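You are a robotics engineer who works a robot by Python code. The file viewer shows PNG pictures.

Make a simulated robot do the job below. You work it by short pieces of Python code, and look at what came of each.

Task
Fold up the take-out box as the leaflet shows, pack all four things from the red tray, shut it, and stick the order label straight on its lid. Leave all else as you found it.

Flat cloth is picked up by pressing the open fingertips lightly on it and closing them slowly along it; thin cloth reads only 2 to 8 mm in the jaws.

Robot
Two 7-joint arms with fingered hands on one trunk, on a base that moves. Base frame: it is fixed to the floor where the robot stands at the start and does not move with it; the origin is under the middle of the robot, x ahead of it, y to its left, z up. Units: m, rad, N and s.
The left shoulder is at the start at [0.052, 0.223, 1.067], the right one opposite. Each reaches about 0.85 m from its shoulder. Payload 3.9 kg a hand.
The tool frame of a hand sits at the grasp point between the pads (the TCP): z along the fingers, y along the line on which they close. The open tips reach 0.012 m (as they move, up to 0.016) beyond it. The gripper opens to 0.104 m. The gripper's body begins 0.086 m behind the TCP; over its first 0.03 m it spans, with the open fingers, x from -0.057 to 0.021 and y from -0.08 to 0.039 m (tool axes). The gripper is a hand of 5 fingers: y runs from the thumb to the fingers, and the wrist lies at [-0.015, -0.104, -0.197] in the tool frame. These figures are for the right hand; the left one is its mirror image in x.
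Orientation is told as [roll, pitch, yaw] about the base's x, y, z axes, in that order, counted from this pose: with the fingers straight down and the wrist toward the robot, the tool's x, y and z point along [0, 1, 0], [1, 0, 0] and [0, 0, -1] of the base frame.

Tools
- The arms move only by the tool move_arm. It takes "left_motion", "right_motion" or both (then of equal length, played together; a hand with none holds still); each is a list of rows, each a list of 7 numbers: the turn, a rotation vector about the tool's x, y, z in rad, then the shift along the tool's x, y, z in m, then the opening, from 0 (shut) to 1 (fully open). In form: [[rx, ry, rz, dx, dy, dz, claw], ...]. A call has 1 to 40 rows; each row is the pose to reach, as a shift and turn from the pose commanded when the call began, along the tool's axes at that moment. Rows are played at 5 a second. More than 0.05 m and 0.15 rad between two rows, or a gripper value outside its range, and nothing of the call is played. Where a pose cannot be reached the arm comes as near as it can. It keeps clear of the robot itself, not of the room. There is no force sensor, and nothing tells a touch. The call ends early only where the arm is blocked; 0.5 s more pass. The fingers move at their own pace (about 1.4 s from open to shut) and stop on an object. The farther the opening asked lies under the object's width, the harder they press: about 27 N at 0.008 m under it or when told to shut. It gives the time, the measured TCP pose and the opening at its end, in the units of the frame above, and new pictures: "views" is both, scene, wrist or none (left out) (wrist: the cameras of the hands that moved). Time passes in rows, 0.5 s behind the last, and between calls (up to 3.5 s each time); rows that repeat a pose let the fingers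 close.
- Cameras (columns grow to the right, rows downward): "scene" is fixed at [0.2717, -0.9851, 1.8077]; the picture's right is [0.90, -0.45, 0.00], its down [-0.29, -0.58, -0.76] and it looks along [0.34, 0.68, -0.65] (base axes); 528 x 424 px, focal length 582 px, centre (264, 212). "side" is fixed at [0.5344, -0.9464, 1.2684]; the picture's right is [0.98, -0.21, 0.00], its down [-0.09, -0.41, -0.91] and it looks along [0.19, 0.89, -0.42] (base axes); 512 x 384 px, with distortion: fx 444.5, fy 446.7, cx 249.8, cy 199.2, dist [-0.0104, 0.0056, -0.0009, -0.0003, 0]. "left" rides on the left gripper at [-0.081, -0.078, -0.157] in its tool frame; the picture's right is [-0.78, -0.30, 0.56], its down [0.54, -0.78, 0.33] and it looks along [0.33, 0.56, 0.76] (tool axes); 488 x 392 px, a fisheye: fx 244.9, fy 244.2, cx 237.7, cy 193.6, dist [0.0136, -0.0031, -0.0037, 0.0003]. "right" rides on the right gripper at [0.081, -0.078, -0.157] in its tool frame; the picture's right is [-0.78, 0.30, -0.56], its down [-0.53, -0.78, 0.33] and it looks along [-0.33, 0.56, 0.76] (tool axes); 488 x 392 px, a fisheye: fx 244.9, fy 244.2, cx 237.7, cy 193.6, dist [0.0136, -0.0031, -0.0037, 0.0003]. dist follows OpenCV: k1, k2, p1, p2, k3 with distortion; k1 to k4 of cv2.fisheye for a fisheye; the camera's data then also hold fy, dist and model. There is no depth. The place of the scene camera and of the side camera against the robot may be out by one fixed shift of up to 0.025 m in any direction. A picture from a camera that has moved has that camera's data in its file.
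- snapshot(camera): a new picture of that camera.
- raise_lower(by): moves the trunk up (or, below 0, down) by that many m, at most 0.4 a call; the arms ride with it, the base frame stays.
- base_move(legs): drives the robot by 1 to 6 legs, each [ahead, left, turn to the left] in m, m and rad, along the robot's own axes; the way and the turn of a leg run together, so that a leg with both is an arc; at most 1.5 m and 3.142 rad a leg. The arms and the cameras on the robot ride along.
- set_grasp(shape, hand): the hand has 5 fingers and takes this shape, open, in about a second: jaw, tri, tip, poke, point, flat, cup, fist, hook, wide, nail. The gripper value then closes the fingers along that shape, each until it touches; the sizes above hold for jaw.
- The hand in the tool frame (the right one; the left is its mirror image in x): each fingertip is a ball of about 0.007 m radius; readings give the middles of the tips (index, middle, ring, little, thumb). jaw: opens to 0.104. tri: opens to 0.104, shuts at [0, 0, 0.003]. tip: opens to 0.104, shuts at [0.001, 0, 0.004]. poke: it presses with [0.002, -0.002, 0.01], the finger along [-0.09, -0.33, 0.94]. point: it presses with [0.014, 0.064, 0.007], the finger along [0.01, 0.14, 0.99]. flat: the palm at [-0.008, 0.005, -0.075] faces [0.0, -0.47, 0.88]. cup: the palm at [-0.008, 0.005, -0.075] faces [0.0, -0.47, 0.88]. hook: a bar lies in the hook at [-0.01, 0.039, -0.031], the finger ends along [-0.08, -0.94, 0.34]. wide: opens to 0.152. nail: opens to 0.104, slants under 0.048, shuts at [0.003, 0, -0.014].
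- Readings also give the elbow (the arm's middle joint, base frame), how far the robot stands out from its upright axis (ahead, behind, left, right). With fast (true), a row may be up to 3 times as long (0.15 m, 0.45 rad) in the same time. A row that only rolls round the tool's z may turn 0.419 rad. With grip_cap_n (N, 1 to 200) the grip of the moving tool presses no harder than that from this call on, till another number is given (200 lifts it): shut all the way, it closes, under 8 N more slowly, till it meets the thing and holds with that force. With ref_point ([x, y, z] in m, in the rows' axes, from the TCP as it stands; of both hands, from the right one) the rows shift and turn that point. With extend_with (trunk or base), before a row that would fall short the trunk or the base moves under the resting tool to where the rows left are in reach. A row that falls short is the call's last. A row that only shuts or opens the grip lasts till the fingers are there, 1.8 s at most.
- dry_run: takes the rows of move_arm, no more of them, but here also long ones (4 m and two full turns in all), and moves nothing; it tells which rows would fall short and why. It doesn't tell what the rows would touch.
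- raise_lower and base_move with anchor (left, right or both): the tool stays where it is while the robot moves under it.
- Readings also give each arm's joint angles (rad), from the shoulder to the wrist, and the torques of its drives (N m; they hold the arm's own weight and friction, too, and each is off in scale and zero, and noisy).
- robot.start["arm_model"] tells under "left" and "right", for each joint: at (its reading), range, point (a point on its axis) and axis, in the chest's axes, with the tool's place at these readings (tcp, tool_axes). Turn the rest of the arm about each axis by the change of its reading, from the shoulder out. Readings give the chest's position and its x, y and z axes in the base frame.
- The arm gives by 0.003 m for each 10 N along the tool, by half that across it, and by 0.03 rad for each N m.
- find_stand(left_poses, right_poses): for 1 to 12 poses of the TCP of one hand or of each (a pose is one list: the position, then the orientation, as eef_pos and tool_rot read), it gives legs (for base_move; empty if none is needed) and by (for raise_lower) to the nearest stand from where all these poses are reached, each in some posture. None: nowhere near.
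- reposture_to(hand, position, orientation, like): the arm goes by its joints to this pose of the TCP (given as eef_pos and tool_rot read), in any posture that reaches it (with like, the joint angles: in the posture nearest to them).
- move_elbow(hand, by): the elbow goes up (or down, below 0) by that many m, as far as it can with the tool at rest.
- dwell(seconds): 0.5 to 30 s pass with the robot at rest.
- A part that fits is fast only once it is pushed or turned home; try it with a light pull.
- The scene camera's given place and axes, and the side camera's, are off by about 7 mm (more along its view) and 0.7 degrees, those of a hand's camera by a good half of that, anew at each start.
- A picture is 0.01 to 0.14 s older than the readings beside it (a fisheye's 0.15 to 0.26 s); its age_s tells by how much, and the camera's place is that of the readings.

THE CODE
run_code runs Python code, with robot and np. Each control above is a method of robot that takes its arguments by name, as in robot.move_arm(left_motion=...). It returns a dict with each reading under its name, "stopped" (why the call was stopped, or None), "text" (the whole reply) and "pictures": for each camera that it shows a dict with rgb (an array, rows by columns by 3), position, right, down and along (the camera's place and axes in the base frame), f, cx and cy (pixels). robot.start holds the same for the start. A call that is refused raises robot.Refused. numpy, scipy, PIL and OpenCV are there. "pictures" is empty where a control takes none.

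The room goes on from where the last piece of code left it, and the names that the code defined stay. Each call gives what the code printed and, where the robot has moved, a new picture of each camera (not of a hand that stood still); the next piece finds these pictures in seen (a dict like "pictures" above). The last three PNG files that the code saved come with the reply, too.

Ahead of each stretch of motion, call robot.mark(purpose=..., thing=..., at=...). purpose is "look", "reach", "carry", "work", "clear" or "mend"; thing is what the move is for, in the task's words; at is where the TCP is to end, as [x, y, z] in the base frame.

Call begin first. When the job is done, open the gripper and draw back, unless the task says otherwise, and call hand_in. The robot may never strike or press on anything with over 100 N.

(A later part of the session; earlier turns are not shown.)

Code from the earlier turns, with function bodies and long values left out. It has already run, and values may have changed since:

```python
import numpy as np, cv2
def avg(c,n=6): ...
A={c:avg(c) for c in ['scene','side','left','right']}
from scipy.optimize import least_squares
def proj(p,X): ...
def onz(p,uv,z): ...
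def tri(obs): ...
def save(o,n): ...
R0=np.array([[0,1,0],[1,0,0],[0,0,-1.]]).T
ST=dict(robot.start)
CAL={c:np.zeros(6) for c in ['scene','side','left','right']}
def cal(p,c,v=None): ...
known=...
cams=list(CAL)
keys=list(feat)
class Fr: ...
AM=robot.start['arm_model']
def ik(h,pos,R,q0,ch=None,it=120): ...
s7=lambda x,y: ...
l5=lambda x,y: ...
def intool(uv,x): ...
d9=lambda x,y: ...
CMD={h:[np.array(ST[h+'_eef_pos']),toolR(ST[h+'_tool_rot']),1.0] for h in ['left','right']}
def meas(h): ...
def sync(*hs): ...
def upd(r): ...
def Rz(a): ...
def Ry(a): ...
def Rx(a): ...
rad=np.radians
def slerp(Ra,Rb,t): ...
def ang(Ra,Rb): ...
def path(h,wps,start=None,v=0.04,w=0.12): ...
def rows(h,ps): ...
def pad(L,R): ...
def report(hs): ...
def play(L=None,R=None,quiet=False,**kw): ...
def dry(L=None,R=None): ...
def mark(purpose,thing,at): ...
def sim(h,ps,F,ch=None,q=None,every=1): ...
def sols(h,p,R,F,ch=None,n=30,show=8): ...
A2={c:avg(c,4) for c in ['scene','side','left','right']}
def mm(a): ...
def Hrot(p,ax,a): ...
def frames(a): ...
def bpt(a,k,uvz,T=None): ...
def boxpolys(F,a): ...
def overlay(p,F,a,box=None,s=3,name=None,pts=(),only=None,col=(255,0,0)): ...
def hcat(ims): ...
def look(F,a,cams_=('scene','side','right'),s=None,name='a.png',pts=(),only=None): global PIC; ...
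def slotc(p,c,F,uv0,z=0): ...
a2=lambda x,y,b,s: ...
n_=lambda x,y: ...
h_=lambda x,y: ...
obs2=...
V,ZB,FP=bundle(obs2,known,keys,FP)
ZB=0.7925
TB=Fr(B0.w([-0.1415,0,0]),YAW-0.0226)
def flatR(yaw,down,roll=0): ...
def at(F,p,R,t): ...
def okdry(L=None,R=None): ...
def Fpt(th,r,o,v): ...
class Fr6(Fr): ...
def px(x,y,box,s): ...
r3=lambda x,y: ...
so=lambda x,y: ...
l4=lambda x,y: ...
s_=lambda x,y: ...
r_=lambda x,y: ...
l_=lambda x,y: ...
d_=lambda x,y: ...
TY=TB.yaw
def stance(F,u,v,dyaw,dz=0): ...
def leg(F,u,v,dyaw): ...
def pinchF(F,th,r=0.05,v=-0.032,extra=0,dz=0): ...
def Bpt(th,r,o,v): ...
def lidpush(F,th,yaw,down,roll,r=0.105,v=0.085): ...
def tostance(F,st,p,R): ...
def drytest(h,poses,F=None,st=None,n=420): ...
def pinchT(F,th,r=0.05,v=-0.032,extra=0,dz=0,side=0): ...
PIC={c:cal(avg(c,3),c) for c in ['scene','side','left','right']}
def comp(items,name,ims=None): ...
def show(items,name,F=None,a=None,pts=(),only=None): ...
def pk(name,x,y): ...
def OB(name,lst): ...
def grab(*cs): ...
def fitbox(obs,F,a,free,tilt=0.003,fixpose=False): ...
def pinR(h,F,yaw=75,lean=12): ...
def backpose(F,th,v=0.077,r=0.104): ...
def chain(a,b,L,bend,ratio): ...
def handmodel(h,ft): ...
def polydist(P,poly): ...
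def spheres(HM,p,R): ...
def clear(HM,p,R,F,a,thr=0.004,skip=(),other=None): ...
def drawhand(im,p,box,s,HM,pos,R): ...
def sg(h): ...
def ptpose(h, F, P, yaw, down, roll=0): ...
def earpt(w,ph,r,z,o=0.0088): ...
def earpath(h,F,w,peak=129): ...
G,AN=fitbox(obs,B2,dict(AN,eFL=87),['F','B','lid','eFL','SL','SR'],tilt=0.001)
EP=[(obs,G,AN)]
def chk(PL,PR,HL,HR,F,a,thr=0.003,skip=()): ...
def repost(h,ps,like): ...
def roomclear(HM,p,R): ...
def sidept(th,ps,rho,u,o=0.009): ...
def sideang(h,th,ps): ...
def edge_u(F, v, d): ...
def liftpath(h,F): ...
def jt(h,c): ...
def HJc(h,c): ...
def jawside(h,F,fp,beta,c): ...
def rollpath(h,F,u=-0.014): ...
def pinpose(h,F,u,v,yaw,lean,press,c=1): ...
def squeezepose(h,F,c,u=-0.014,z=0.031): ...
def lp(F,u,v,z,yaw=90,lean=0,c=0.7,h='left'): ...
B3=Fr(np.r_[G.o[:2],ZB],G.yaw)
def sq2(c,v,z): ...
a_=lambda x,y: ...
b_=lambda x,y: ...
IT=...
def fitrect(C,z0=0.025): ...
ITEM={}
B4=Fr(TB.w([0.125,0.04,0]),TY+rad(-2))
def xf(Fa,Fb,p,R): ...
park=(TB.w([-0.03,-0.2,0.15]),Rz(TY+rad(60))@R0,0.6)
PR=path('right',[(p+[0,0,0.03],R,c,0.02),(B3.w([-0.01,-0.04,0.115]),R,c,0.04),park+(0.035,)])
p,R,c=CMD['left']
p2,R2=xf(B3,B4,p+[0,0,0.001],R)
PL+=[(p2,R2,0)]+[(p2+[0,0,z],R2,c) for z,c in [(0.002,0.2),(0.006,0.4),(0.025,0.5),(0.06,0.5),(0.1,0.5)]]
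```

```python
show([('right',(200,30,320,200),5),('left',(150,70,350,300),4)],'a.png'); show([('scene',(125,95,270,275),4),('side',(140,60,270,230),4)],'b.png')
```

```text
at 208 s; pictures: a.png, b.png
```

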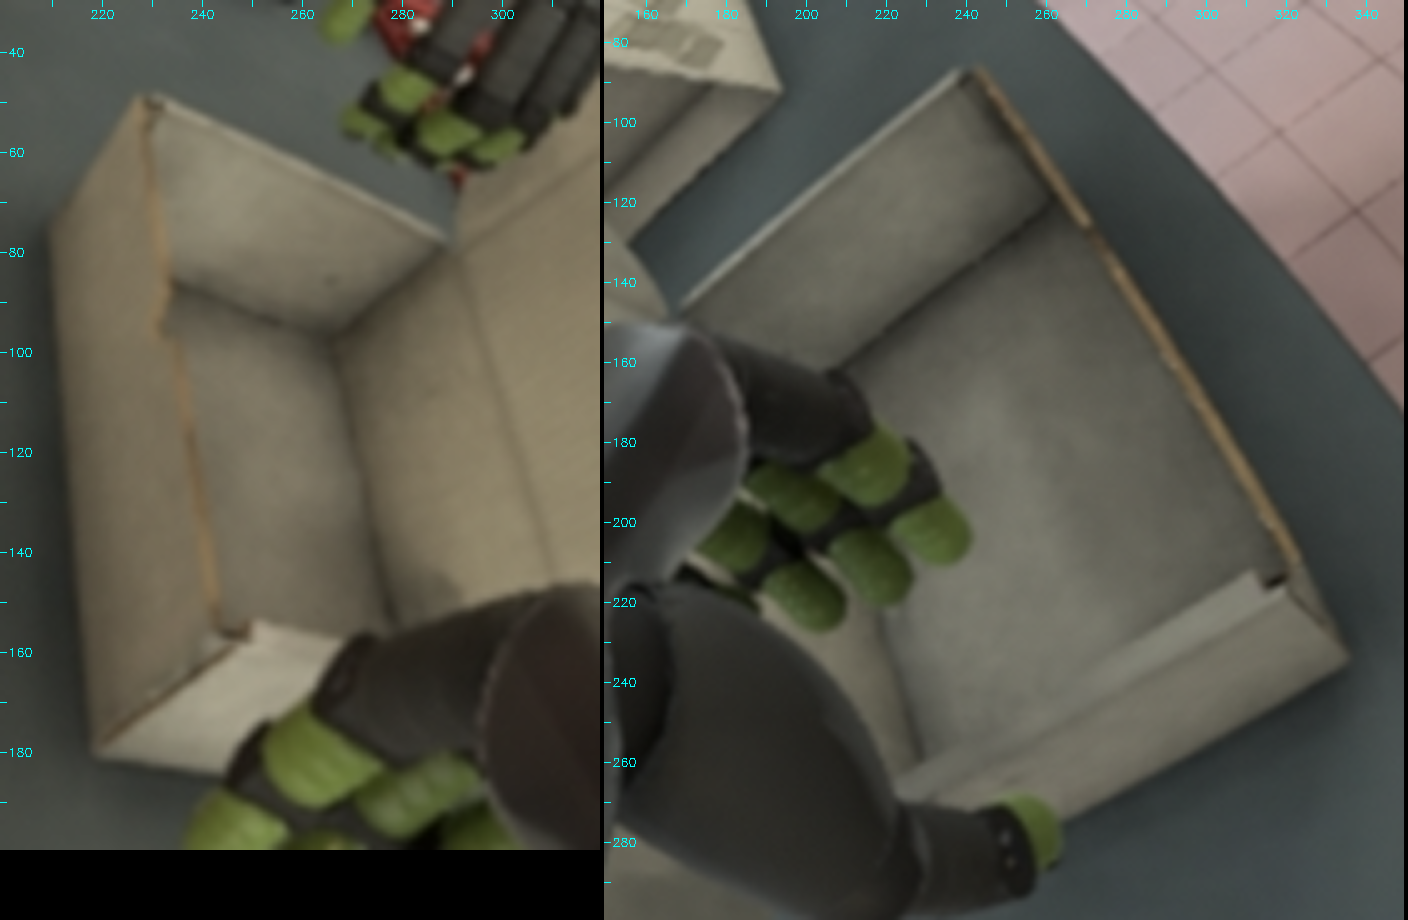

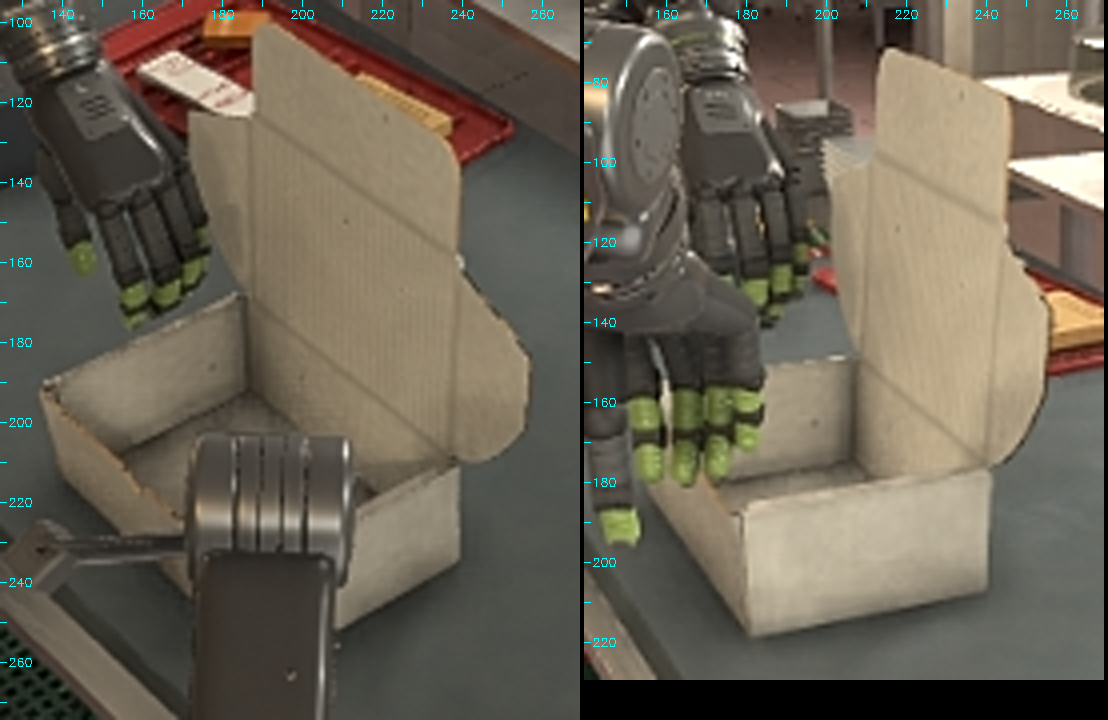

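```python
obs=OB('a.png',[('SL',(-75.5,119,-2.4),1350,661),('SL',(-75.5,198,-2.4),1285,589),('TL',(-72,205,-2.4),1253,570),('F',(-153,-115.5,-1.2),979,68),('TR',(-72,-201,-2.4),963,72),('TR',(72,-201,-2.4),683,308),('SR',(-75.5,-119,-2.4),95,755),('SR',(-75.5,-198,-1.2),228,637),('TR',(-72,-205,-2.4),254,621),('F',(-153,115.5,-1.2),143,96),('TL',(72,201,-2.4),444,237),('SL',(-75.5,119,-1.2),50,228)])+OB('b.png',[('SR',(76,-119,-2.4),459,561),('SR',(76,-198,-2.4),459,467),('F',(-153,115.5,-1.2),42,392),('flL',(266,176.5),188,113),('lid',(298,-105),459,250),('lid',(153,-108.5),452,457),('flR',(266,-176.5),529,359),('SR',(76,-119,-2.4),988,589),('SR',(-75.5,-119,-2.4),752,637),('SR',(76,-198,-2.4),991,473),('SR',(-75.5,-198,-2.4),747,514),('lid',(298,-105),1005,222),('lid',(298,105),877,155)])
G,AN2=fitbox(obs,B4,AN,['F','B','lid','SL','SR'],tilt=0.001); EP.append((obs,G,AN2))
def camof(p,F):
    if p.get('model')=='fisheye': return 'left' if F.l(p['position'])[1]>0 else 'right'
    return 'scene' if p['rgb'].shape[0]==424 else 'side'
FREE=[['F','B','lid','eFL','SL','SR'],['SR','IR','F','B','eFR','eBR'],['F','B','eFL','eBL','SR','lid'],['F','B','lid','SL','SR']]
def gres(x):
    V={c:x[6*i:6*i+6] for i,c in enumerate(cams)}; r=[]; i=25+2*len(keys)
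    Pn={k:np.r_[x[25+2*j:27+2*j],x[24]] for j,k in enumerate(keys)}
    for c,p,k,uv in obs2: r+=list((proj(cal(cal(p,c),c,V[c]),Pn[k])-uv)/0.6)
    for c,p,X,uv in known: r+=list((proj(cal(cal(p,c),c,V[c]),X)-uv)/0.7)
    r.append((x[24]-ZB)/0.0005)
    for (ob,G_,a),fr in zip(EP,FREE):
        F=Fr([G_.o[0]+x[i],G_.o[1]+x[i+1],x[24]],G_.yaw+x[i+2]); b={**a,**{k:a[k]+x[i+3+j]*50 for j,k in enumerate(fr)}}; T=frames(b); r+=list(x[i+3:i+3+len(fr)]/0.3); i+=3+len(fr)
        for p,k,q,uv in ob: c=camof(p,G_); r+=list((proj(cal(p,c,V[c]),F.w(bpt(b,k,q,T)))-uv)/1.0)
    for c in cams:
        s=(0.015,0.009) if c in('scene','side') else (0.003,0.006)
        r+=list((CAL[c][:3]+V[c][:3])/s[0])+list((CAL[c][3:]+V[c][3:])/s[1])
    return np.array(r)
x0=np.r_[np.zeros(24),ZB,np.ravel([FP[k][:2] for k in keys]),np.zeros(sum(3+len(f) for f in FREE))]
s=least_squares(gres,x0,loss='soft_l1',max_nfev=12,x_scale=0.01); print(0.5*(gres(x0)**2).sum(),0.5*(s.fun**2).sum(),s.x[24])
DC={c:s.x[6*i:6*i+6] for i,c in enumerate(cams)}
for c in cams: print(c,(CAL[c]+DC[c]).round(4),DC[c].round(4))
print(s.x[-8:-5].round(4),(s.x[-5:]*50).round(1))
```

```text
pose in table frame [ 0.1313  0.0365 -0.0006] yaw deg -1.6 roll,pitch [-0.3 -0.1] {'F': 85.5, 'B': 87.5, 'lid': -3.3, 'SL': 91.5, 'SR': 90.5}
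 res [1.5 0.4 0.7 0.8 2.2 1.  0.7 2.1 1.5 0.5 0.2 0.4 1.4 0.3 0.8 1.8 1.5 0.4
 0.7 1.  0.4 0.7 1.  0.5 0.6]
23120.707384798963 22840.956793445475 0.7925145871093884
scene [ 0.0107 -0.011   0.0042  0.0054 -0.0033 -0.003 ] [-0.0017 -0.0072 -0.0018  0.0042 -0.0013  0.0007]
side [ 0.0118 -0.0031  0.0041  0.0003  0.0075  0.0087] [-0.0001 -0.0016  0.0001  0.0011 -0.0001  0.0012]
left [-0.0001  0.0005 -0.0031 -0.0037 -0.0026 -0.0011] [ 0.0005 -0.0011 -0.0027  0.0056  0.0016  0.0015]
right [-0.0013 -0.0002  0.0044  0.0042 -0.0024  0.0011] [-0.0004  0.0001 -0.0004 -0.0012 -0.0005  0.0025]
[-0.0006  0.001   0.0052] [-0.1 -0.6  0.9 -0.6 -0.1]
at 208 s; pictures: none, as the robot has not moved
```

```python
EP[0]=(EP[0][0],EP[0][1],dict(F=82.9,B=90.9,lid=3.6,eFL=84.8,SL=2.6,SR=1.3))
s=least_squares(gres,x0,loss='soft_l1',max_nfev=15,x_scale=0.01); print(0.5*(gres(x0)**2).sum(),0.5*(s.fun**2).sum(),len(s.fun),s.x[24])
DC={c:s.x[6*i:6*i+6] for i,c in enumerate(cams)}
for c in cams: print(c,(CAL[c]+DC[c]).round(4),DC[c].round(4))
print(s.x[-8:-5].round(4),(s.x[-5:]*50).round(1))
for c in cams: CAL[c]=CAL[c]+DC[c]
B4=Fr([G.o[0]+s.x[-8],G.o[1]+s.x[-7],ZB],G.yaw+s.x[-6]); print(TB.l(B4.o),np.degrees(B4.yaw-TY))
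AN=dict(AN,F=85.5,B=86.5,lid=-1.5)
RAW={'a_sc':(A['scene'],'scene'),'a_sd':(A['side'],'side'),'a_l':(A['left'],'left'),'a2_r':(A2['right'],'right')}
old={id(PIC[k]):cal(*v) for k,v in RAW.items()}
for k,C in IT.items():
    x,e=fitrect([[(old[id(p)],uv) for p,uv in c] for c in C]); ITEM[k]=x; print(k,x[:3].round(4),round(np.degrees(x[3]),1),x[4:].round(4),round(e,1))
```

```text
161.87569013742737 128.76768486948072 374 0.7926729127351094
scene [ 0.0105 -0.0109  0.0023  0.0053 -0.0038 -0.0027] [-0.002  -0.0071 -0.0037  0.0041 -0.0017  0.001 ]
side [ 0.0124 -0.0024  0.0029 -0.0002  0.0076  0.0091] [ 0.0004 -0.0009 -0.0011  0.0006  0.      0.0016]
left [ 0.0002  0.0007 -0.0039 -0.0041 -0.0019 -0.0009] [ 0.0008 -0.0009 -0.0035  0.0053  0.0023  0.0017]
right [-0.0016 -0.0001  0.004   0.0044 -0.0036  0.0013] [-0.0007  0.0002 -0.0008 -0.001  -0.0018  0.0027]
[-0.0007  0.001   0.0053] [-0.1 -0.8  1.1 -1.  -0.3]
[0.13088829 0.03762281 0.        ] -1.2693409814830123
waffle [0.4571 0.3398 0.0239] -84.2 [0.0999 0.0995] 0.9
white [0.3976 0.4721 0.0167] -84.3 [0.131  0.0406] 0.8
orange [0.4689 0.5307 0.0229] -45.9 [0.0563 0.0363] 1.6
yellow [0.472  0.4347 0.0178] -43.8 [0.0465 0.0355] 1.3
at 208 s; pictures: none, as the robot has not moved
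```

```python
grab('scene','side','left')
print(ST.keys())
save(hcat([PIC['scene']['rgb'],PIC['side']['rgb']]),'a.png') if False else None
show([('scene',(0,0,528,424),2)],'a.png')
show([('side',(0,0,512,384),2)],'b.png')
```

```text
dict_keys(['stopped', 'text', 'time', 'left_eef_pos', 'left_tool_rot', 'left_width', 'left_shape', 'left_fingertips', 'left_joint angles', 'left_joint torques', 'left_elbow', 'right_eef_pos', 'right_tool_rot', 'right_width', 'right_shape', 'right_fingertips', 'right_joint angles', 'right_joint torques', 'right_elbow', 'trunk travel left (down, up)', 'robot x, y, heading', 'stands out', 'chest position', 'chest axes', 'pictures', 'arm_model', "right joints allow a turn about the tool's z of", "left joints allow a turn about the tool's z of"])
at 208 s; pictures: a.png, b.png
```

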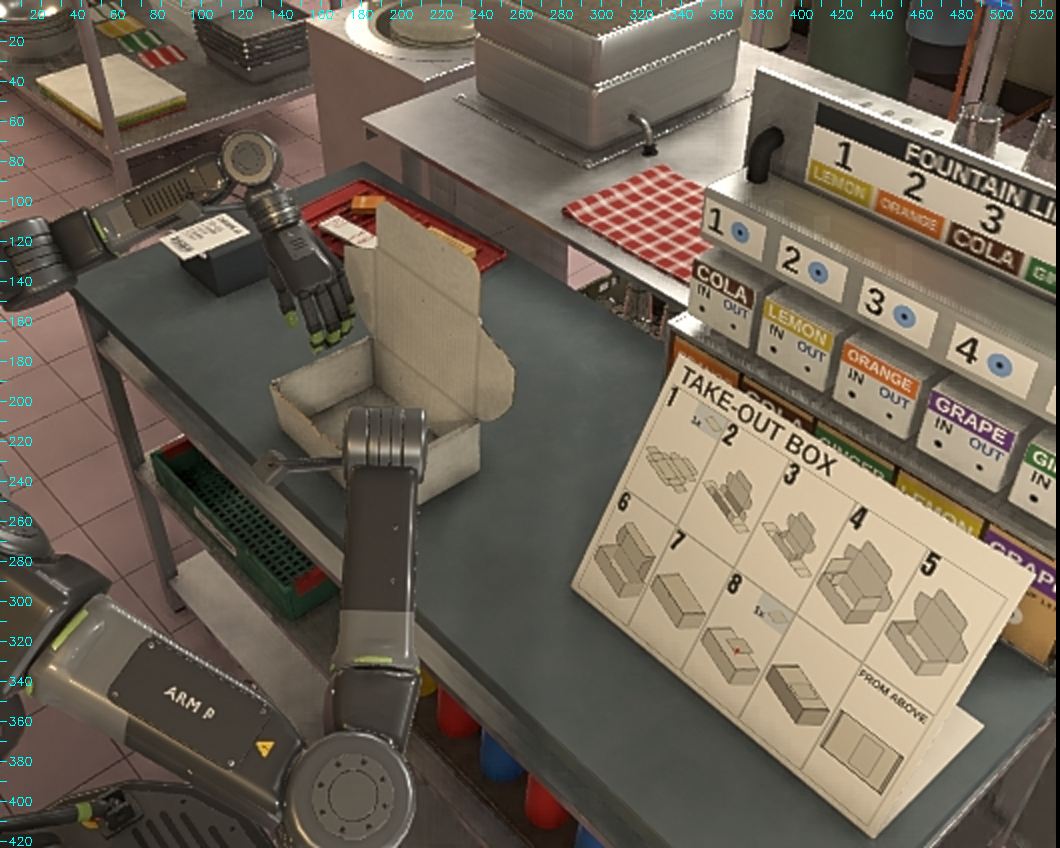

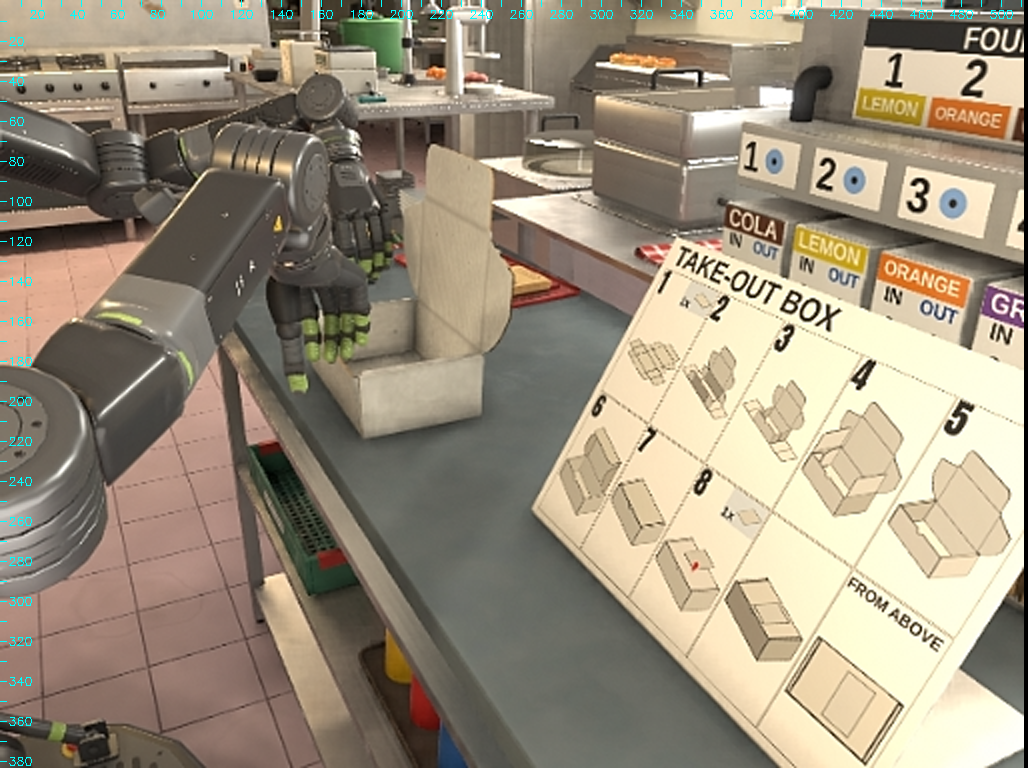

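```python
grab('right')
show([('scene',(0,200,260,424),4)],'a.png')
show([('side',(0,200,260,384),4)],'b.png')
show([('left',(0,0,488,392),1),('right',(0,0,488,392),1)],'c.png')
```

```text
at 208 s; pictures: a.png, b.png, c.png
```

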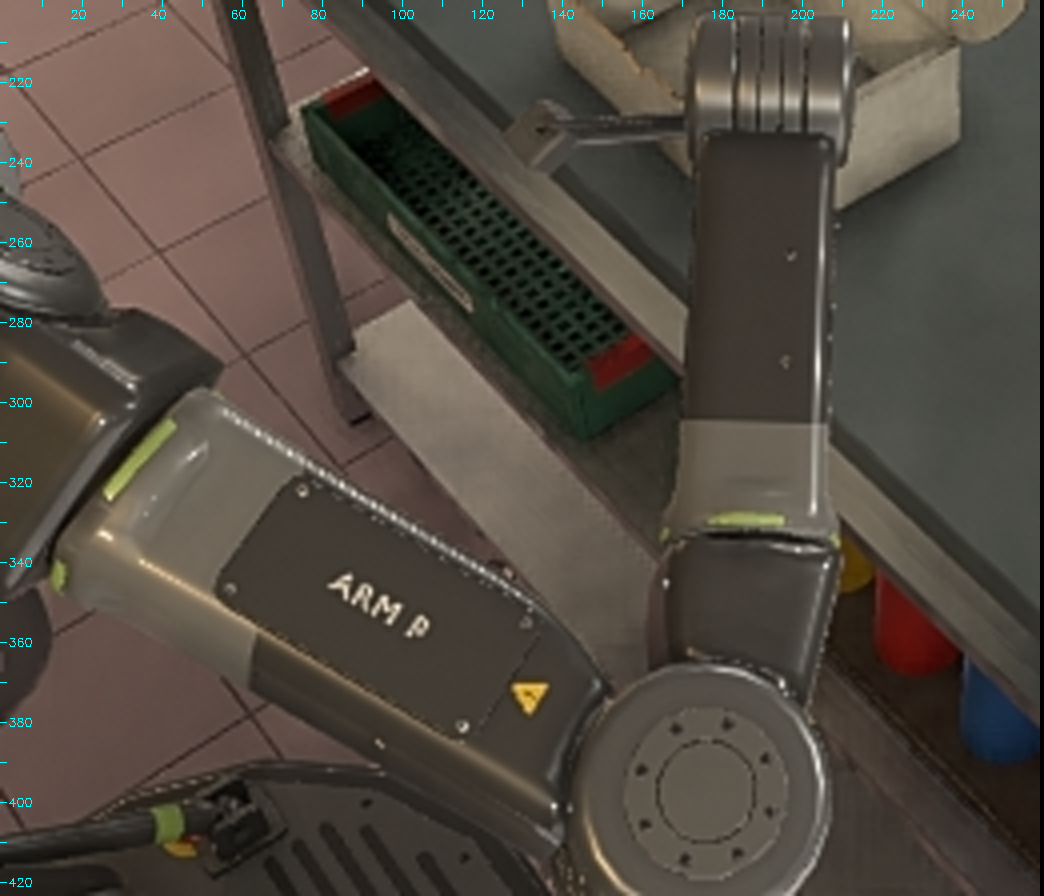

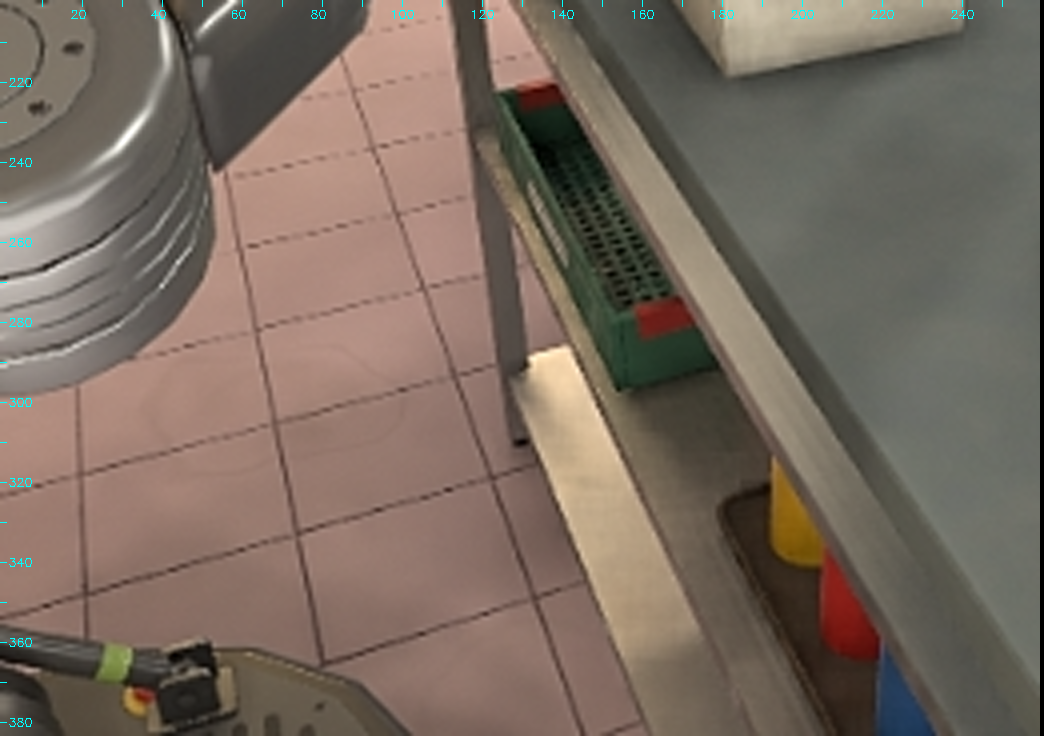

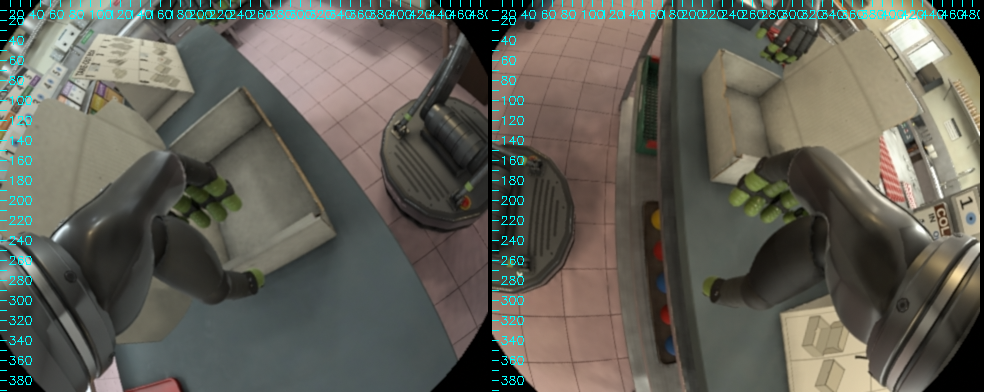

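```python
show([('left',(360,60,488,260),4),('right',(0,110,190,310),4)],'c.png')
```

```text
at 208 s; pictures: c.png
```

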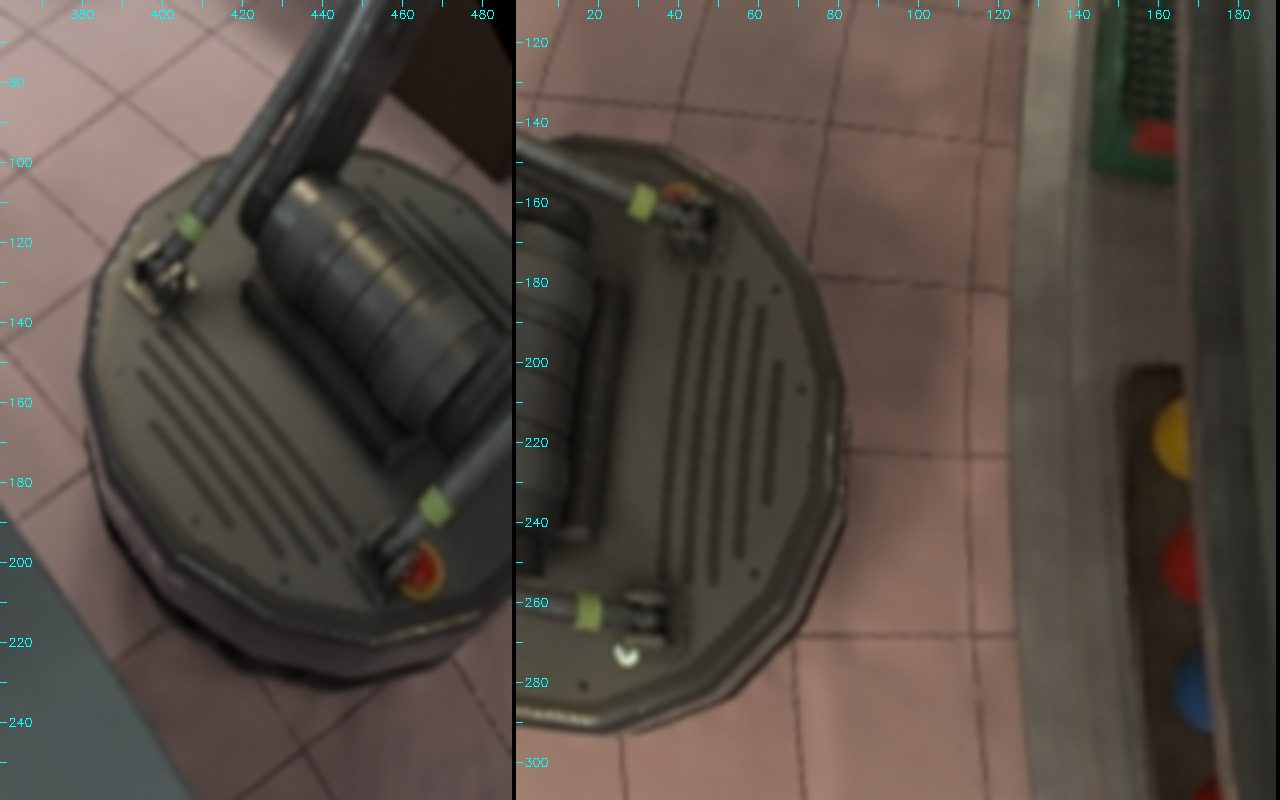

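```python
X,r=tri([pk('c.png',422,570),pk('c.png',680,193),(PIC['side'],np.array([35.,373.5])),(PIC['scene'],np.array([45,410.]))]);print(TB.l(X),X,r)
X,r=tri([pk('c.png',436,507),pk('c.png',642,203),(PIC['side'],np.array([28.5,365.5])),(PIC['scene'],np.array([42,405.5]))]);print(TB.l(X),X,r)
x,y,hd=ST['robot x, y, heading'];c=TB.l(np.array([x,y,0]));print(c)
for z in (0.15,0.2,0.25,0.3):
    print(z,[np.round(np.linalg.norm(TB.l(onz(*pk('c.png',*q),z))[:2]-c[:2]),3) for q in [(668,143),(745,188),(812,275),(847,385),(846,510),(800,628),(725,700),(615,732)]])
for z in (0.1,0.15,0.2):
    print(z,[TB.l(onz(*pk('c.png',*q),z)).round(3) for q in [(1010,300),(1008,550)]],TB.l(onz(PIC['side'],np.array([150.,355]),z)).round(3),TB.l(onz(PIC['scene'],np.array([110.,324]),z)).round(3))
```

```text
[-0.34525889  0.18312793 -0.55207988] [0.12404888 0.14178322 0.24042012] [array([0.9, 0.9]), array([-2.4,  1.9]), array([ 1.9, -0.1]), array([ 0.6, -2.2])]
[-0.35671478  0.15104033 -0.48750369] [0.12115996 0.10783465 0.30499631] [array([-1., -0.]), array([-0.2, -0.9]), array([0.2, 0.3]), array([-0.7,  0.2])]
[-0.41832987 -0.01165795 -0.7925    ]
0.15 [np.float64(0.303), np.float64(0.29), np.float64(0.275), np.float64(0.266), np.float64(0.266), np.float64(0.27), np.float64(0.268), np.float64(0.263)]
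0.2 [np.float64(0.278), np.float64(0.272), np.float64(0.265), np.float64(0.264), np.float64(0.269), np.float64(0.274), np.float64(0.271), np.float64(0.262)]
0.25 [np.float64(0.254), np.float64(0.255), np.float64(0.257), np.float64(0.262), np.float64(0.272), np.float64(0.278), np.float64(0.275), np.float64(0.262)]
0.3 [np.float64(0.232), np.float64(0.24), np.float64(0.25), np.float64(0.262), np.float64(0.275), np.float64(0.282), np.float64(0.278), np.float64(0.263)]
0.1 [array([ 0.008,  0.174, -0.692]), array([ 0.006, -0.092, -0.692])] [ 0.004  0.258 -0.692] [-0.003  0.445 -0.692]
0.15 [array([ 0.001,  0.154, -0.642]), array([-0.002, -0.098, -0.642])] [-0.006  0.205 -0.643] [-0.017  0.404 -0.643]
0.2 [array([-0.007,  0.134, -0.592]), array([-0.009, -0.105, -0.592])] [-0.015  0.153 -0.592] [-0.03   0.364 -0.592]
at 208 s; pictures: none, as the robot has not moved
```

```python
def dn(F,yaw): return Rz(F.yaw+rad(yaw))@R0
print('shelf leg',TB.l(onz(PIC['scene'],np.array([62,105.]),0.0)).round(2), 'table leg',TB.l(onz(PIC['scene'],np.array([89,305.]),0.0)).round(2))
print(np.round(AM['left']['range'],2))
P={'w_pick':(TB.w([0.457,0.336,0.018]),dn(TB,5.8)),'w_put':(B4.w([0.008,0.015,0.014]),dn(B4,-90)),
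'o_pick':(TB.w([0.469,0.531,0.018]),dn(TB,-46)),'o_pick2':(TB.w([0.469,0.531,0.018]),dn(TB,44)),'o_put':(B4.w([0.005,-0.064,0.014]),dn(B4,0)),
'wh_pick':(TB.w([0.398,0.47,0.017]),dn(TB,5.7)),'wh_put':(B4.w([0.03,0.01,0.031]),dn(B4,0)),
'y_pick':(TB.w([0.472,0.435,0.017]),dn(TB,-44)),'y_pick2':(TB.w([0.472,0.435,0.017]),dn(TB,46)),'y_put':(B4.w([-0.02,0.015,0.031]),dn(B4,-90)),'y_put2':(B4.w([-0.024,0.015,0.031]),dn(B4,0))}
for k,c in (('w_put',1.0),('o_put',.65),('wh_put',.5),('y_put',.55),('y_put2',.45)):
    print(k,clear(HJc('left',c),*P[k],B4,AN,thr=0.012))
for st in ((-0.315,0.22,rad(-30)),(-0.315,0.32,rad(-45))):
    ch=stance(TB,*st); print('stance',st)
    q=np.array(ST['left_joint angles'])
    for k,(p,R) in P.items():
        q_,e,pts=ik('left',p,R,[0.9,0.5,-0.6,1.2,1.4,-1.2,0],ch)
        print(' ',k,'e%.3f'%e,q_.round(2),'reach %.3f'%np.linalg.norm(pts[5]-pts[1]),'el',TB.l(pts[3]).round(3))
```

```text
shelf leg [ 0.66  2.18 -0.79] table leg [ 0.01  0.67 -0.79]
[[-1.15  2.97]
 [-0.4   2.57]
 [-2.57  2.57]
 [ 0.03  2.51]
 [-2.86  2.86]
 [-2.01  2.01]
 [-3.    3.  ]]
w_put {'base:indexT': 4, 'base:middleT': 3, 'base:ringT': 7, 'base:thumbT': 4, 'lid:palm': 11, 'table:middleT': 6}
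o_put {'base:indexT': 4, 'base:middleT': 3, 'base:ringT': 7, 'base:thumbT': 4, 'B:middleP': 11, 'B:middleM': 11, 'B:littleP': 10, 'B:littleM': 10, 'B:littleT': 10, 'lid:littleP': 10, 'lid:littleM': 11, 'table:middleT': 6}
wh_put {'B:indexP': -4, 'B:indexM': -4, 'B:indexT': -2, 'B:middleP': -9, 'B:middleM': -9, 'B:middleT': -5, 'B:ringP': -9, 'B:ringM': -8, 'B:ringT': -6, 'B:littleP': -1, 'B:littleM': -10, 'B:littleT': -8, 'lid:indexP': -2, 'lid:indexM': -2, 'lid:palm': 7, 'lid:middleP': -5, 'lid:middleM': -3, 'lid:ringP': -7, 'lid:ringM': -6, 'lid:littleP': -10, 'lid:littleM': -10, 'lid:littleT': 6}
y_put {}
y_put2 {'F:thumbP': -3, 'F:thumbM': -2, 'F:thumbT': -1}
stance (-0.315, 0.22, np.float64(-0.5235987755982988))
  w_pick e0.000 [ 0.87  0.76 -0.69  1.05  0.54 -1.08  0.8 ] reach 0.565 el [0.09  0.493 0.227]
  w_put e0.000 [ 0.74  0.56 -0.86  1.67  1.06 -1.13 -0.31] reach 0.453 el [0.063 0.442 0.17 ]
  o_pick e0.018 [ 1.19  0.84 -0.37  0.05  1.34 -1.1  -1.37] reach 0.630 el [0.105 0.519 0.284]
  o_pick2 e0.000 [ 0.88  0.87 -0.59  0.79  0.42 -1.19  1.14] reach 0.597 el [0.087 0.525 0.246]
  o_put e0.000 [ 0.82  0.08 -1.05  1.47  0.06 -1.76  1.43] reach 0.494 el [0.025 0.289 0.155]
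  wh_pick e0.000 [ 0.46  1.13 -0.48  1.38  0.73 -0.98  0.81] reach 0.512 el [0.027 0.616 0.252]
  wh_put e0.000 [ 0.79  0.3  -0.99  1.72  0.13 -1.8   1.39] reach 0.442 el [0.048 0.358 0.154]
  y_pick e0.000 [ 1.06  0.78 -0.48  0.37  1.36 -1.03 -1.01] reach 0.627 el [0.111 0.488 0.27 ]
  y_pick2 e0.000 [ 0.98  0.71 -0.67  0.77  0.32 -1.31  1.29] reach 0.599 el [0.104 0.47  0.241]
  y_put e0.000 [ 0.74  0.57 -0.87  1.79  1.02 -1.17 -0.2 ] reach 0.426 el [0.063 0.448 0.171]
  y_put2 e0.000 [ 0.72  0.27 -1.04  1.86  0.08 -1.92  1.45] reach 0.410 el [0.032 0.358 0.139]
stance (-0.315, 0.32, np.float64(-0.7853981633974483))
  w_pick e0.000 [ 0.68  0.95 -0.58  1.24  0.52 -1.19  1.05] reach 0.535 el [0.135 0.552 0.231]
  w_put e0.000 [ 0.74  0.62 -0.82  1.64  0.97 -1.08 -0.12] reach 0.460 el [0.115 0.455 0.178]
  o_pick e0.000 [ 0.32  1.2  -0.19  0.81  1.72 -0.93 -0.86] reach 0.595 el [0.11  0.639 0.27 ]
  o_pick2 e0.000 [ 0.48  1.14 -0.43  1.14  0.55 -1.34  1.45] reach 0.552 el [0.12  0.614 0.257]
  o_put e0.000 [ 0.9   0.1  -0.97  1.28  0.08 -1.75  1.53] reach 0.529 el [0.048 0.291 0.174]
  wh_pick e0.000 [ 0.    1.43 -0.34  1.61  0.73 -0.92  1.32] reach 0.467 el [0.098 0.678 0.327]
  wh_put e0.000 [ 0.83  0.32 -0.93  1.59  0.14 -1.84  1.51] reach 0.470 el [0.083 0.36  0.165]
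  y_pick e0.000 [ 0.49  1.12 -0.33  0.96  1.46 -0.88 -0.52] reach 0.578 el [0.121 0.61  0.255]
  y_pick2 e0.000 [ 0.73  0.94 -0.55  1.06  0.4  -1.48  1.51] reach 0.565 el [0.14  0.542 0.235]
  y_put e0.000 [ 0.74  0.63 -0.84  1.75  0.93 -1.13 -0.01] reach 0.435 el [0.116 0.456 0.179]
  y_put2 e0.000 [ 0.77  0.28 -0.97  1.71  0.1  -1.96  1.57] reach 0.444 el [0.066 0.357 0.15 ]
at 208 s; pictures: none, as the robot has not moved
```

```python
STP=(-0.315,0.32,rad(-45))
pA=(TB.w([0.03,0.43,0.19]),dn(TB,5),0.85)
LA=path('left',[(TB.w([0.07,0.25,0.17]),dn(TB,-62),0.95),pA],v=0.045,w=0.14,start=[CMD['left'][0],CMD['left'][1],1.0])
print(len(LA),okdry(LA))
for p,R,c in LA:
    k=clear(HJc('left',1),p,R,B4,AN,thr=0.03)
    if k: print(k)
q=sim('left',LA,TB,every=3)
x,y,hd=ST['robot x, y, heading']; lg=leg(TB,*STP); print(lg)
def ride(p,R,lg,t):
    a=lg[2]*t; M=np.array([[np.sin(a),np.cos(a)-1],[1-np.cos(a),np.sin(a)]])/lg[2] if abs(lg[2])>1e-3 else np.eye(2)*t
    d=Rz(hd)@np.r_[M@np.array(lg[:2]),0]; o=np.array([x,y,0])
    return o+d+Rz(a)@(p-o),Rz(a)@R,o+d
for t in np.linspace(0,1,6):
    p,R,o=ride(pA[0],pA[1],lg,t); pr,Rr,_=ride(*CMD['right'][:2],lg,t)
    print(round(t,1),'base',TB.l(o)[:2].round(3),'L',TB.l(p).round(3),clear(HJc('left',1),p,R,B4,AN,thr=0.06),roomclear(HJc('left',1),p,R),'R',TB.l(pr).round(3),clear(HJc('right',.6),pr,Rr,B4,AN,thr=0.04))
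```

```text
13 True
0 e0.000 [ 0.99  0.64 -0.63  1.4   1.51 -1.58 -0.93] tcp [0.104 0.179 0.141] wr [0.109 0.284 0.338] el [-0.157  0.389  0.237]
3 e0.000 [ 0.83  0.9  -0.48  1.69  1.49 -1.47 -0.56] tcp [0.07 0.25 0.17] wr [0.034 0.349 0.367] el [-0.222  0.456  0.246]
6 e0.000 [ 0.67  1.09 -0.36  1.82  1.41 -1.33 -0.23] tcp [0.057 0.31  0.177] wr [-0.014  0.388  0.374] el [-0.276  0.494  0.265]
9 e0.000 [ 0.48  1.29 -0.25  1.91  1.31 -1.21  0.14] tcp [0.043 0.37  0.183] wr [-0.052  0.415  0.381] el [-0.325  0.521  0.302]
12 e0.000 [ 0.22  1.53 -0.13  1.94  1.23 -1.07  0.57] tcp [0.03 0.43 0.19] wr [-0.075  0.436  0.387] el [-0.361  0.536  0.37 ]
[-0.036483369549417846, 0.3540416072344343, -0.7613763320190265]
0.0 base [-0.418 -0.012] L [0.03 0.43 0.19] {} (np.float64(0.711), np.float64(0.113)) R [-0.03 -0.2   0.15] {}
0.2 base [-0.419  0.059] L [0.092 0.428 0.19 ] {} (np.float64(0.702), np.float64(0.111)) R [-0.063 -0.186  0.15 ] {}
0.4 base [-0.408  0.13 ] L [0.152 0.417 0.19 ] {} (np.float64(0.687), np.float64(0.117)) R [-0.094 -0.166  0.15 ] {}
0.6 base [-0.387  0.198] L [0.21  0.396 0.19 ] {} (np.float64(0.668), np.float64(0.12)) R [-0.121 -0.143  0.15 ] {}
0.8 base [-0.356  0.262] L [0.265 0.367 0.19 ] {} (np.float64(0.633), np.float64(0.132)) R [-0.145 -0.115  0.15 ] {}
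1.0 base [-0.315  0.32 ] L [0.314 0.33  0.19 ] {} (np.float64(0.594), np.float64(0.151)) R [-0.164 -0.084  0.15 ] {}
at 208 s; pictures: scene, side
```

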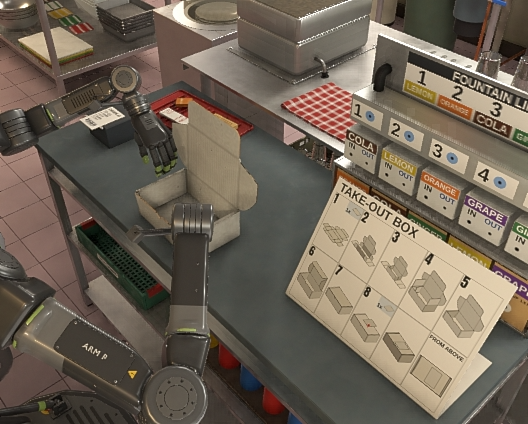

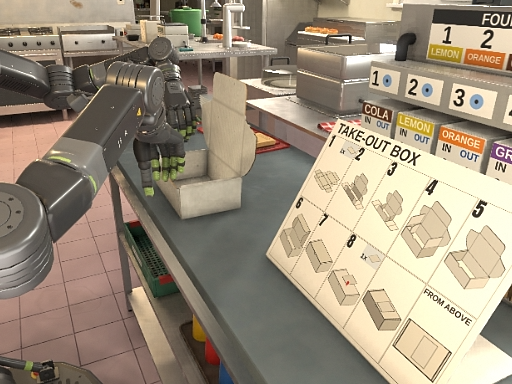

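```python
mark('reach','waffle',TB.w([0.457,0.336,0.018]))
upd(robot.set_grasp(shape='wide',hand='left')); CMD['left'][2]=1.0
print(ST['left_fingertips'],ST['left_width']); WT=np.array(ST['left_fingertips'])
play(LA)
print(ST['left_fingertips'],ST['left_width'])
PIC['left_disp']=cal(avg('left',3),'left')
r=upd(robot.base_move(legs=[leg(TB,*STP)])); sync('left','right')
x,y,hd=ST['robot x, y, heading']; print(TB.l(np.array([x,y,0])),np.degrees(hd-TY),TB.l(CMD['left'][0]),TB.l(CMD['right'][0]))
grab()
show([('left_disp',(0,0,488,392),2)],'a.png')
show([('left',(0,0,488,392),2)],'b.png')
```

```text
[[-0.0061, 0.0819, -0.0139], [0.0111, 0.082, -0.0112], [0.0278, 0.08, -0.0139], [0.0446, 0.0741, -0.035], [0.0009, -0.0822, -0.0125]] 0.1482
left pos [0.4243 0.4782 0.9796] err mm [ 0.4  2.  -2.9] rot err [-0.002 -0.001  0.004] w 0.1284 q [ 0.32  1.51 -0.22  1.94  1.21 -1.08  0.57]
[[-0.006, 0.0714, -0.0045], [0.0115, 0.071, -0.0036], [0.0267, 0.0719, -0.008], [0.0438, 0.0692, -0.0278], [0.0004, -0.0725, -0.006]] 0.1284
[-0.31968644  0.31901784 -0.7925    ] -44.40547996848333 [0.3139518  0.33454749 0.1861    ] [-0.16219231 -0.08432157  0.1504    ]
at 216 s; pictures: scene, right, left, side, a.png, b.png
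```

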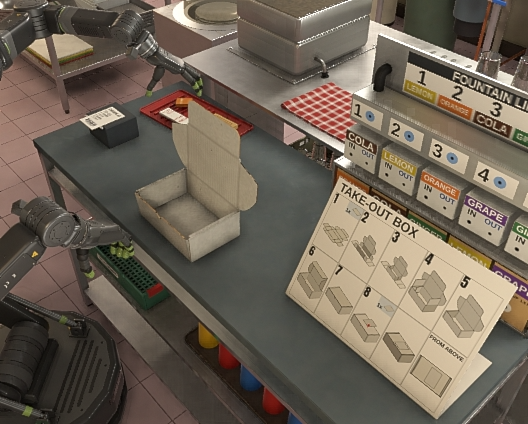

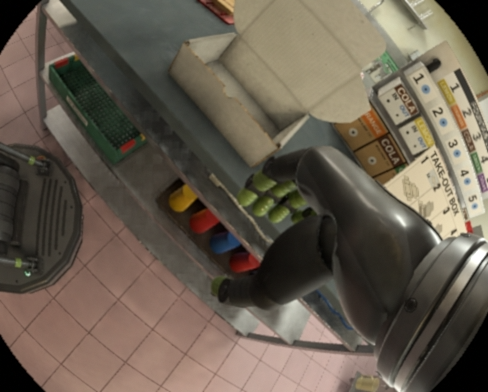

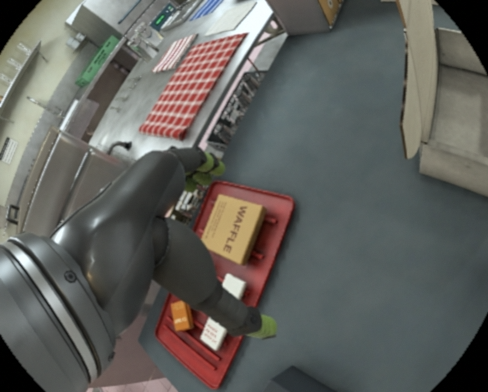

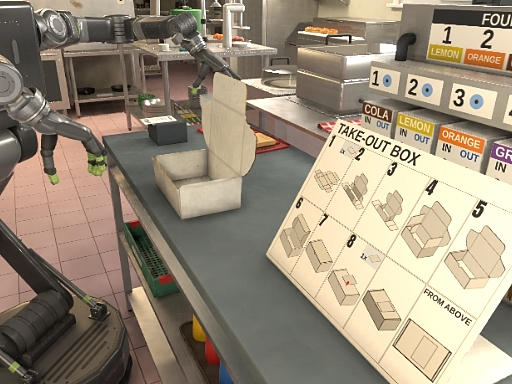

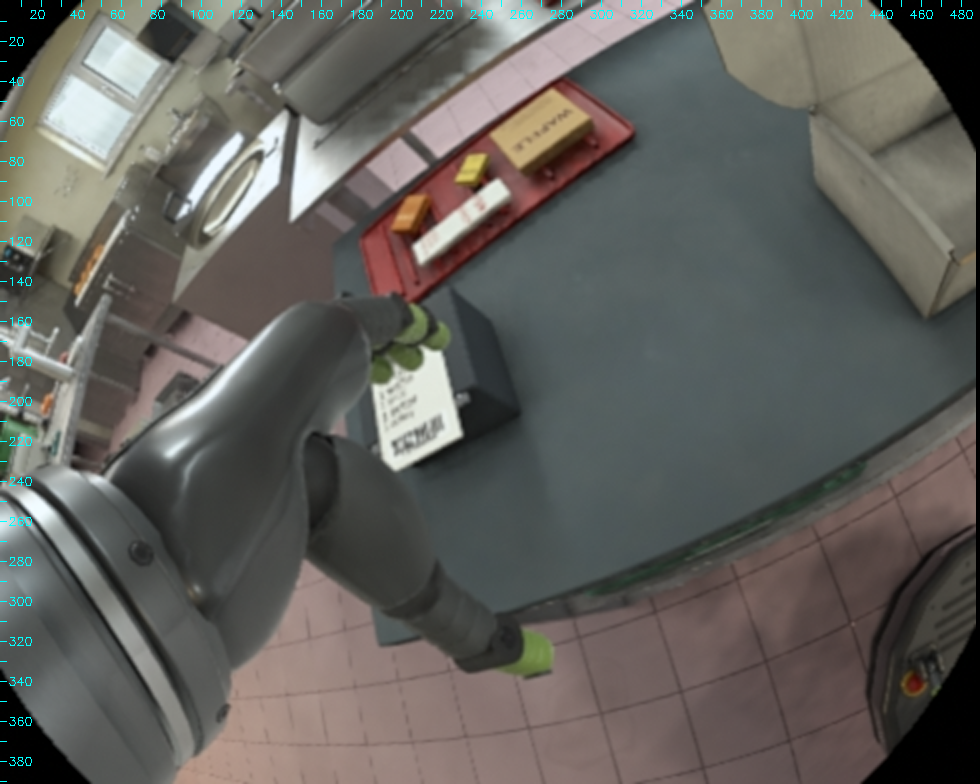

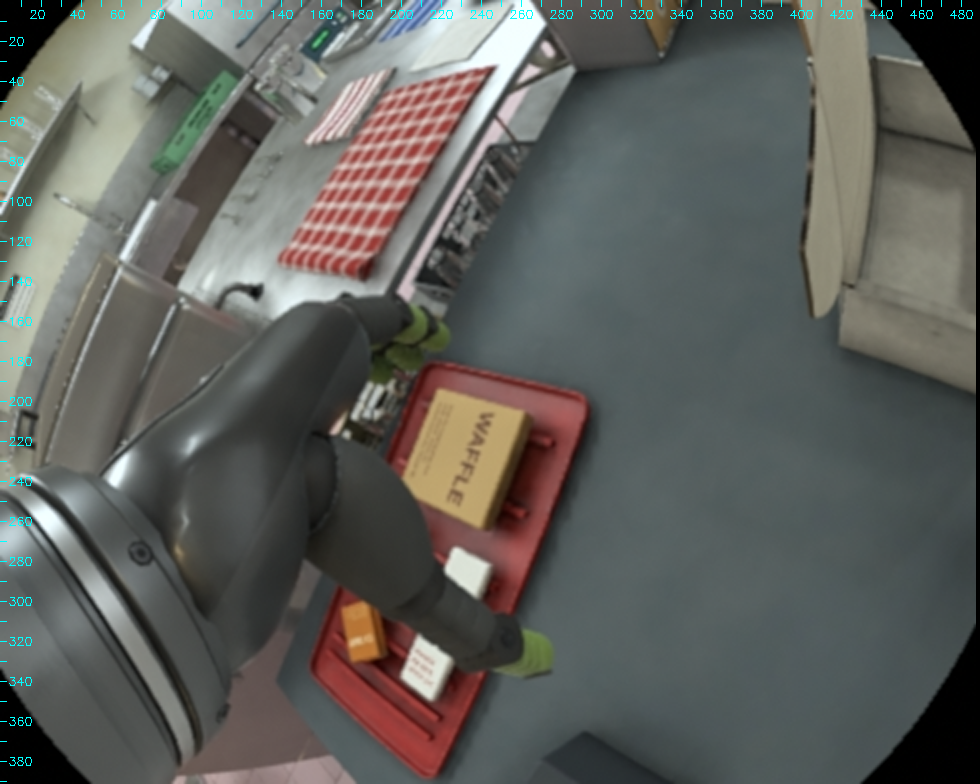

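```python
def corners(it,z=None):
    u,v,zt,hd,l,w=it; z=zt if z is None else z
    return np.array([TB.w(np.array([u,v,z])+Rz(hd)@[a*l/2,b*w/2,0]) for a,b in ((1,1),(1,-1),(-1,-1),(-1,1))])
pts=np.vstack([corners(ITEM[k]) for k in ITEM])
show([('left',(150,170,310,392),4),('left_disp',(170,30,330,160),4)],'a.png',B4,AN,pts=pts)
show([('left',(380,0,488,210),3),('scene',(120,80,280,270),4)],'b.png',B4,AN,pts=pts)
```

```text
at 216 s; pictures: a.png, b.png
```

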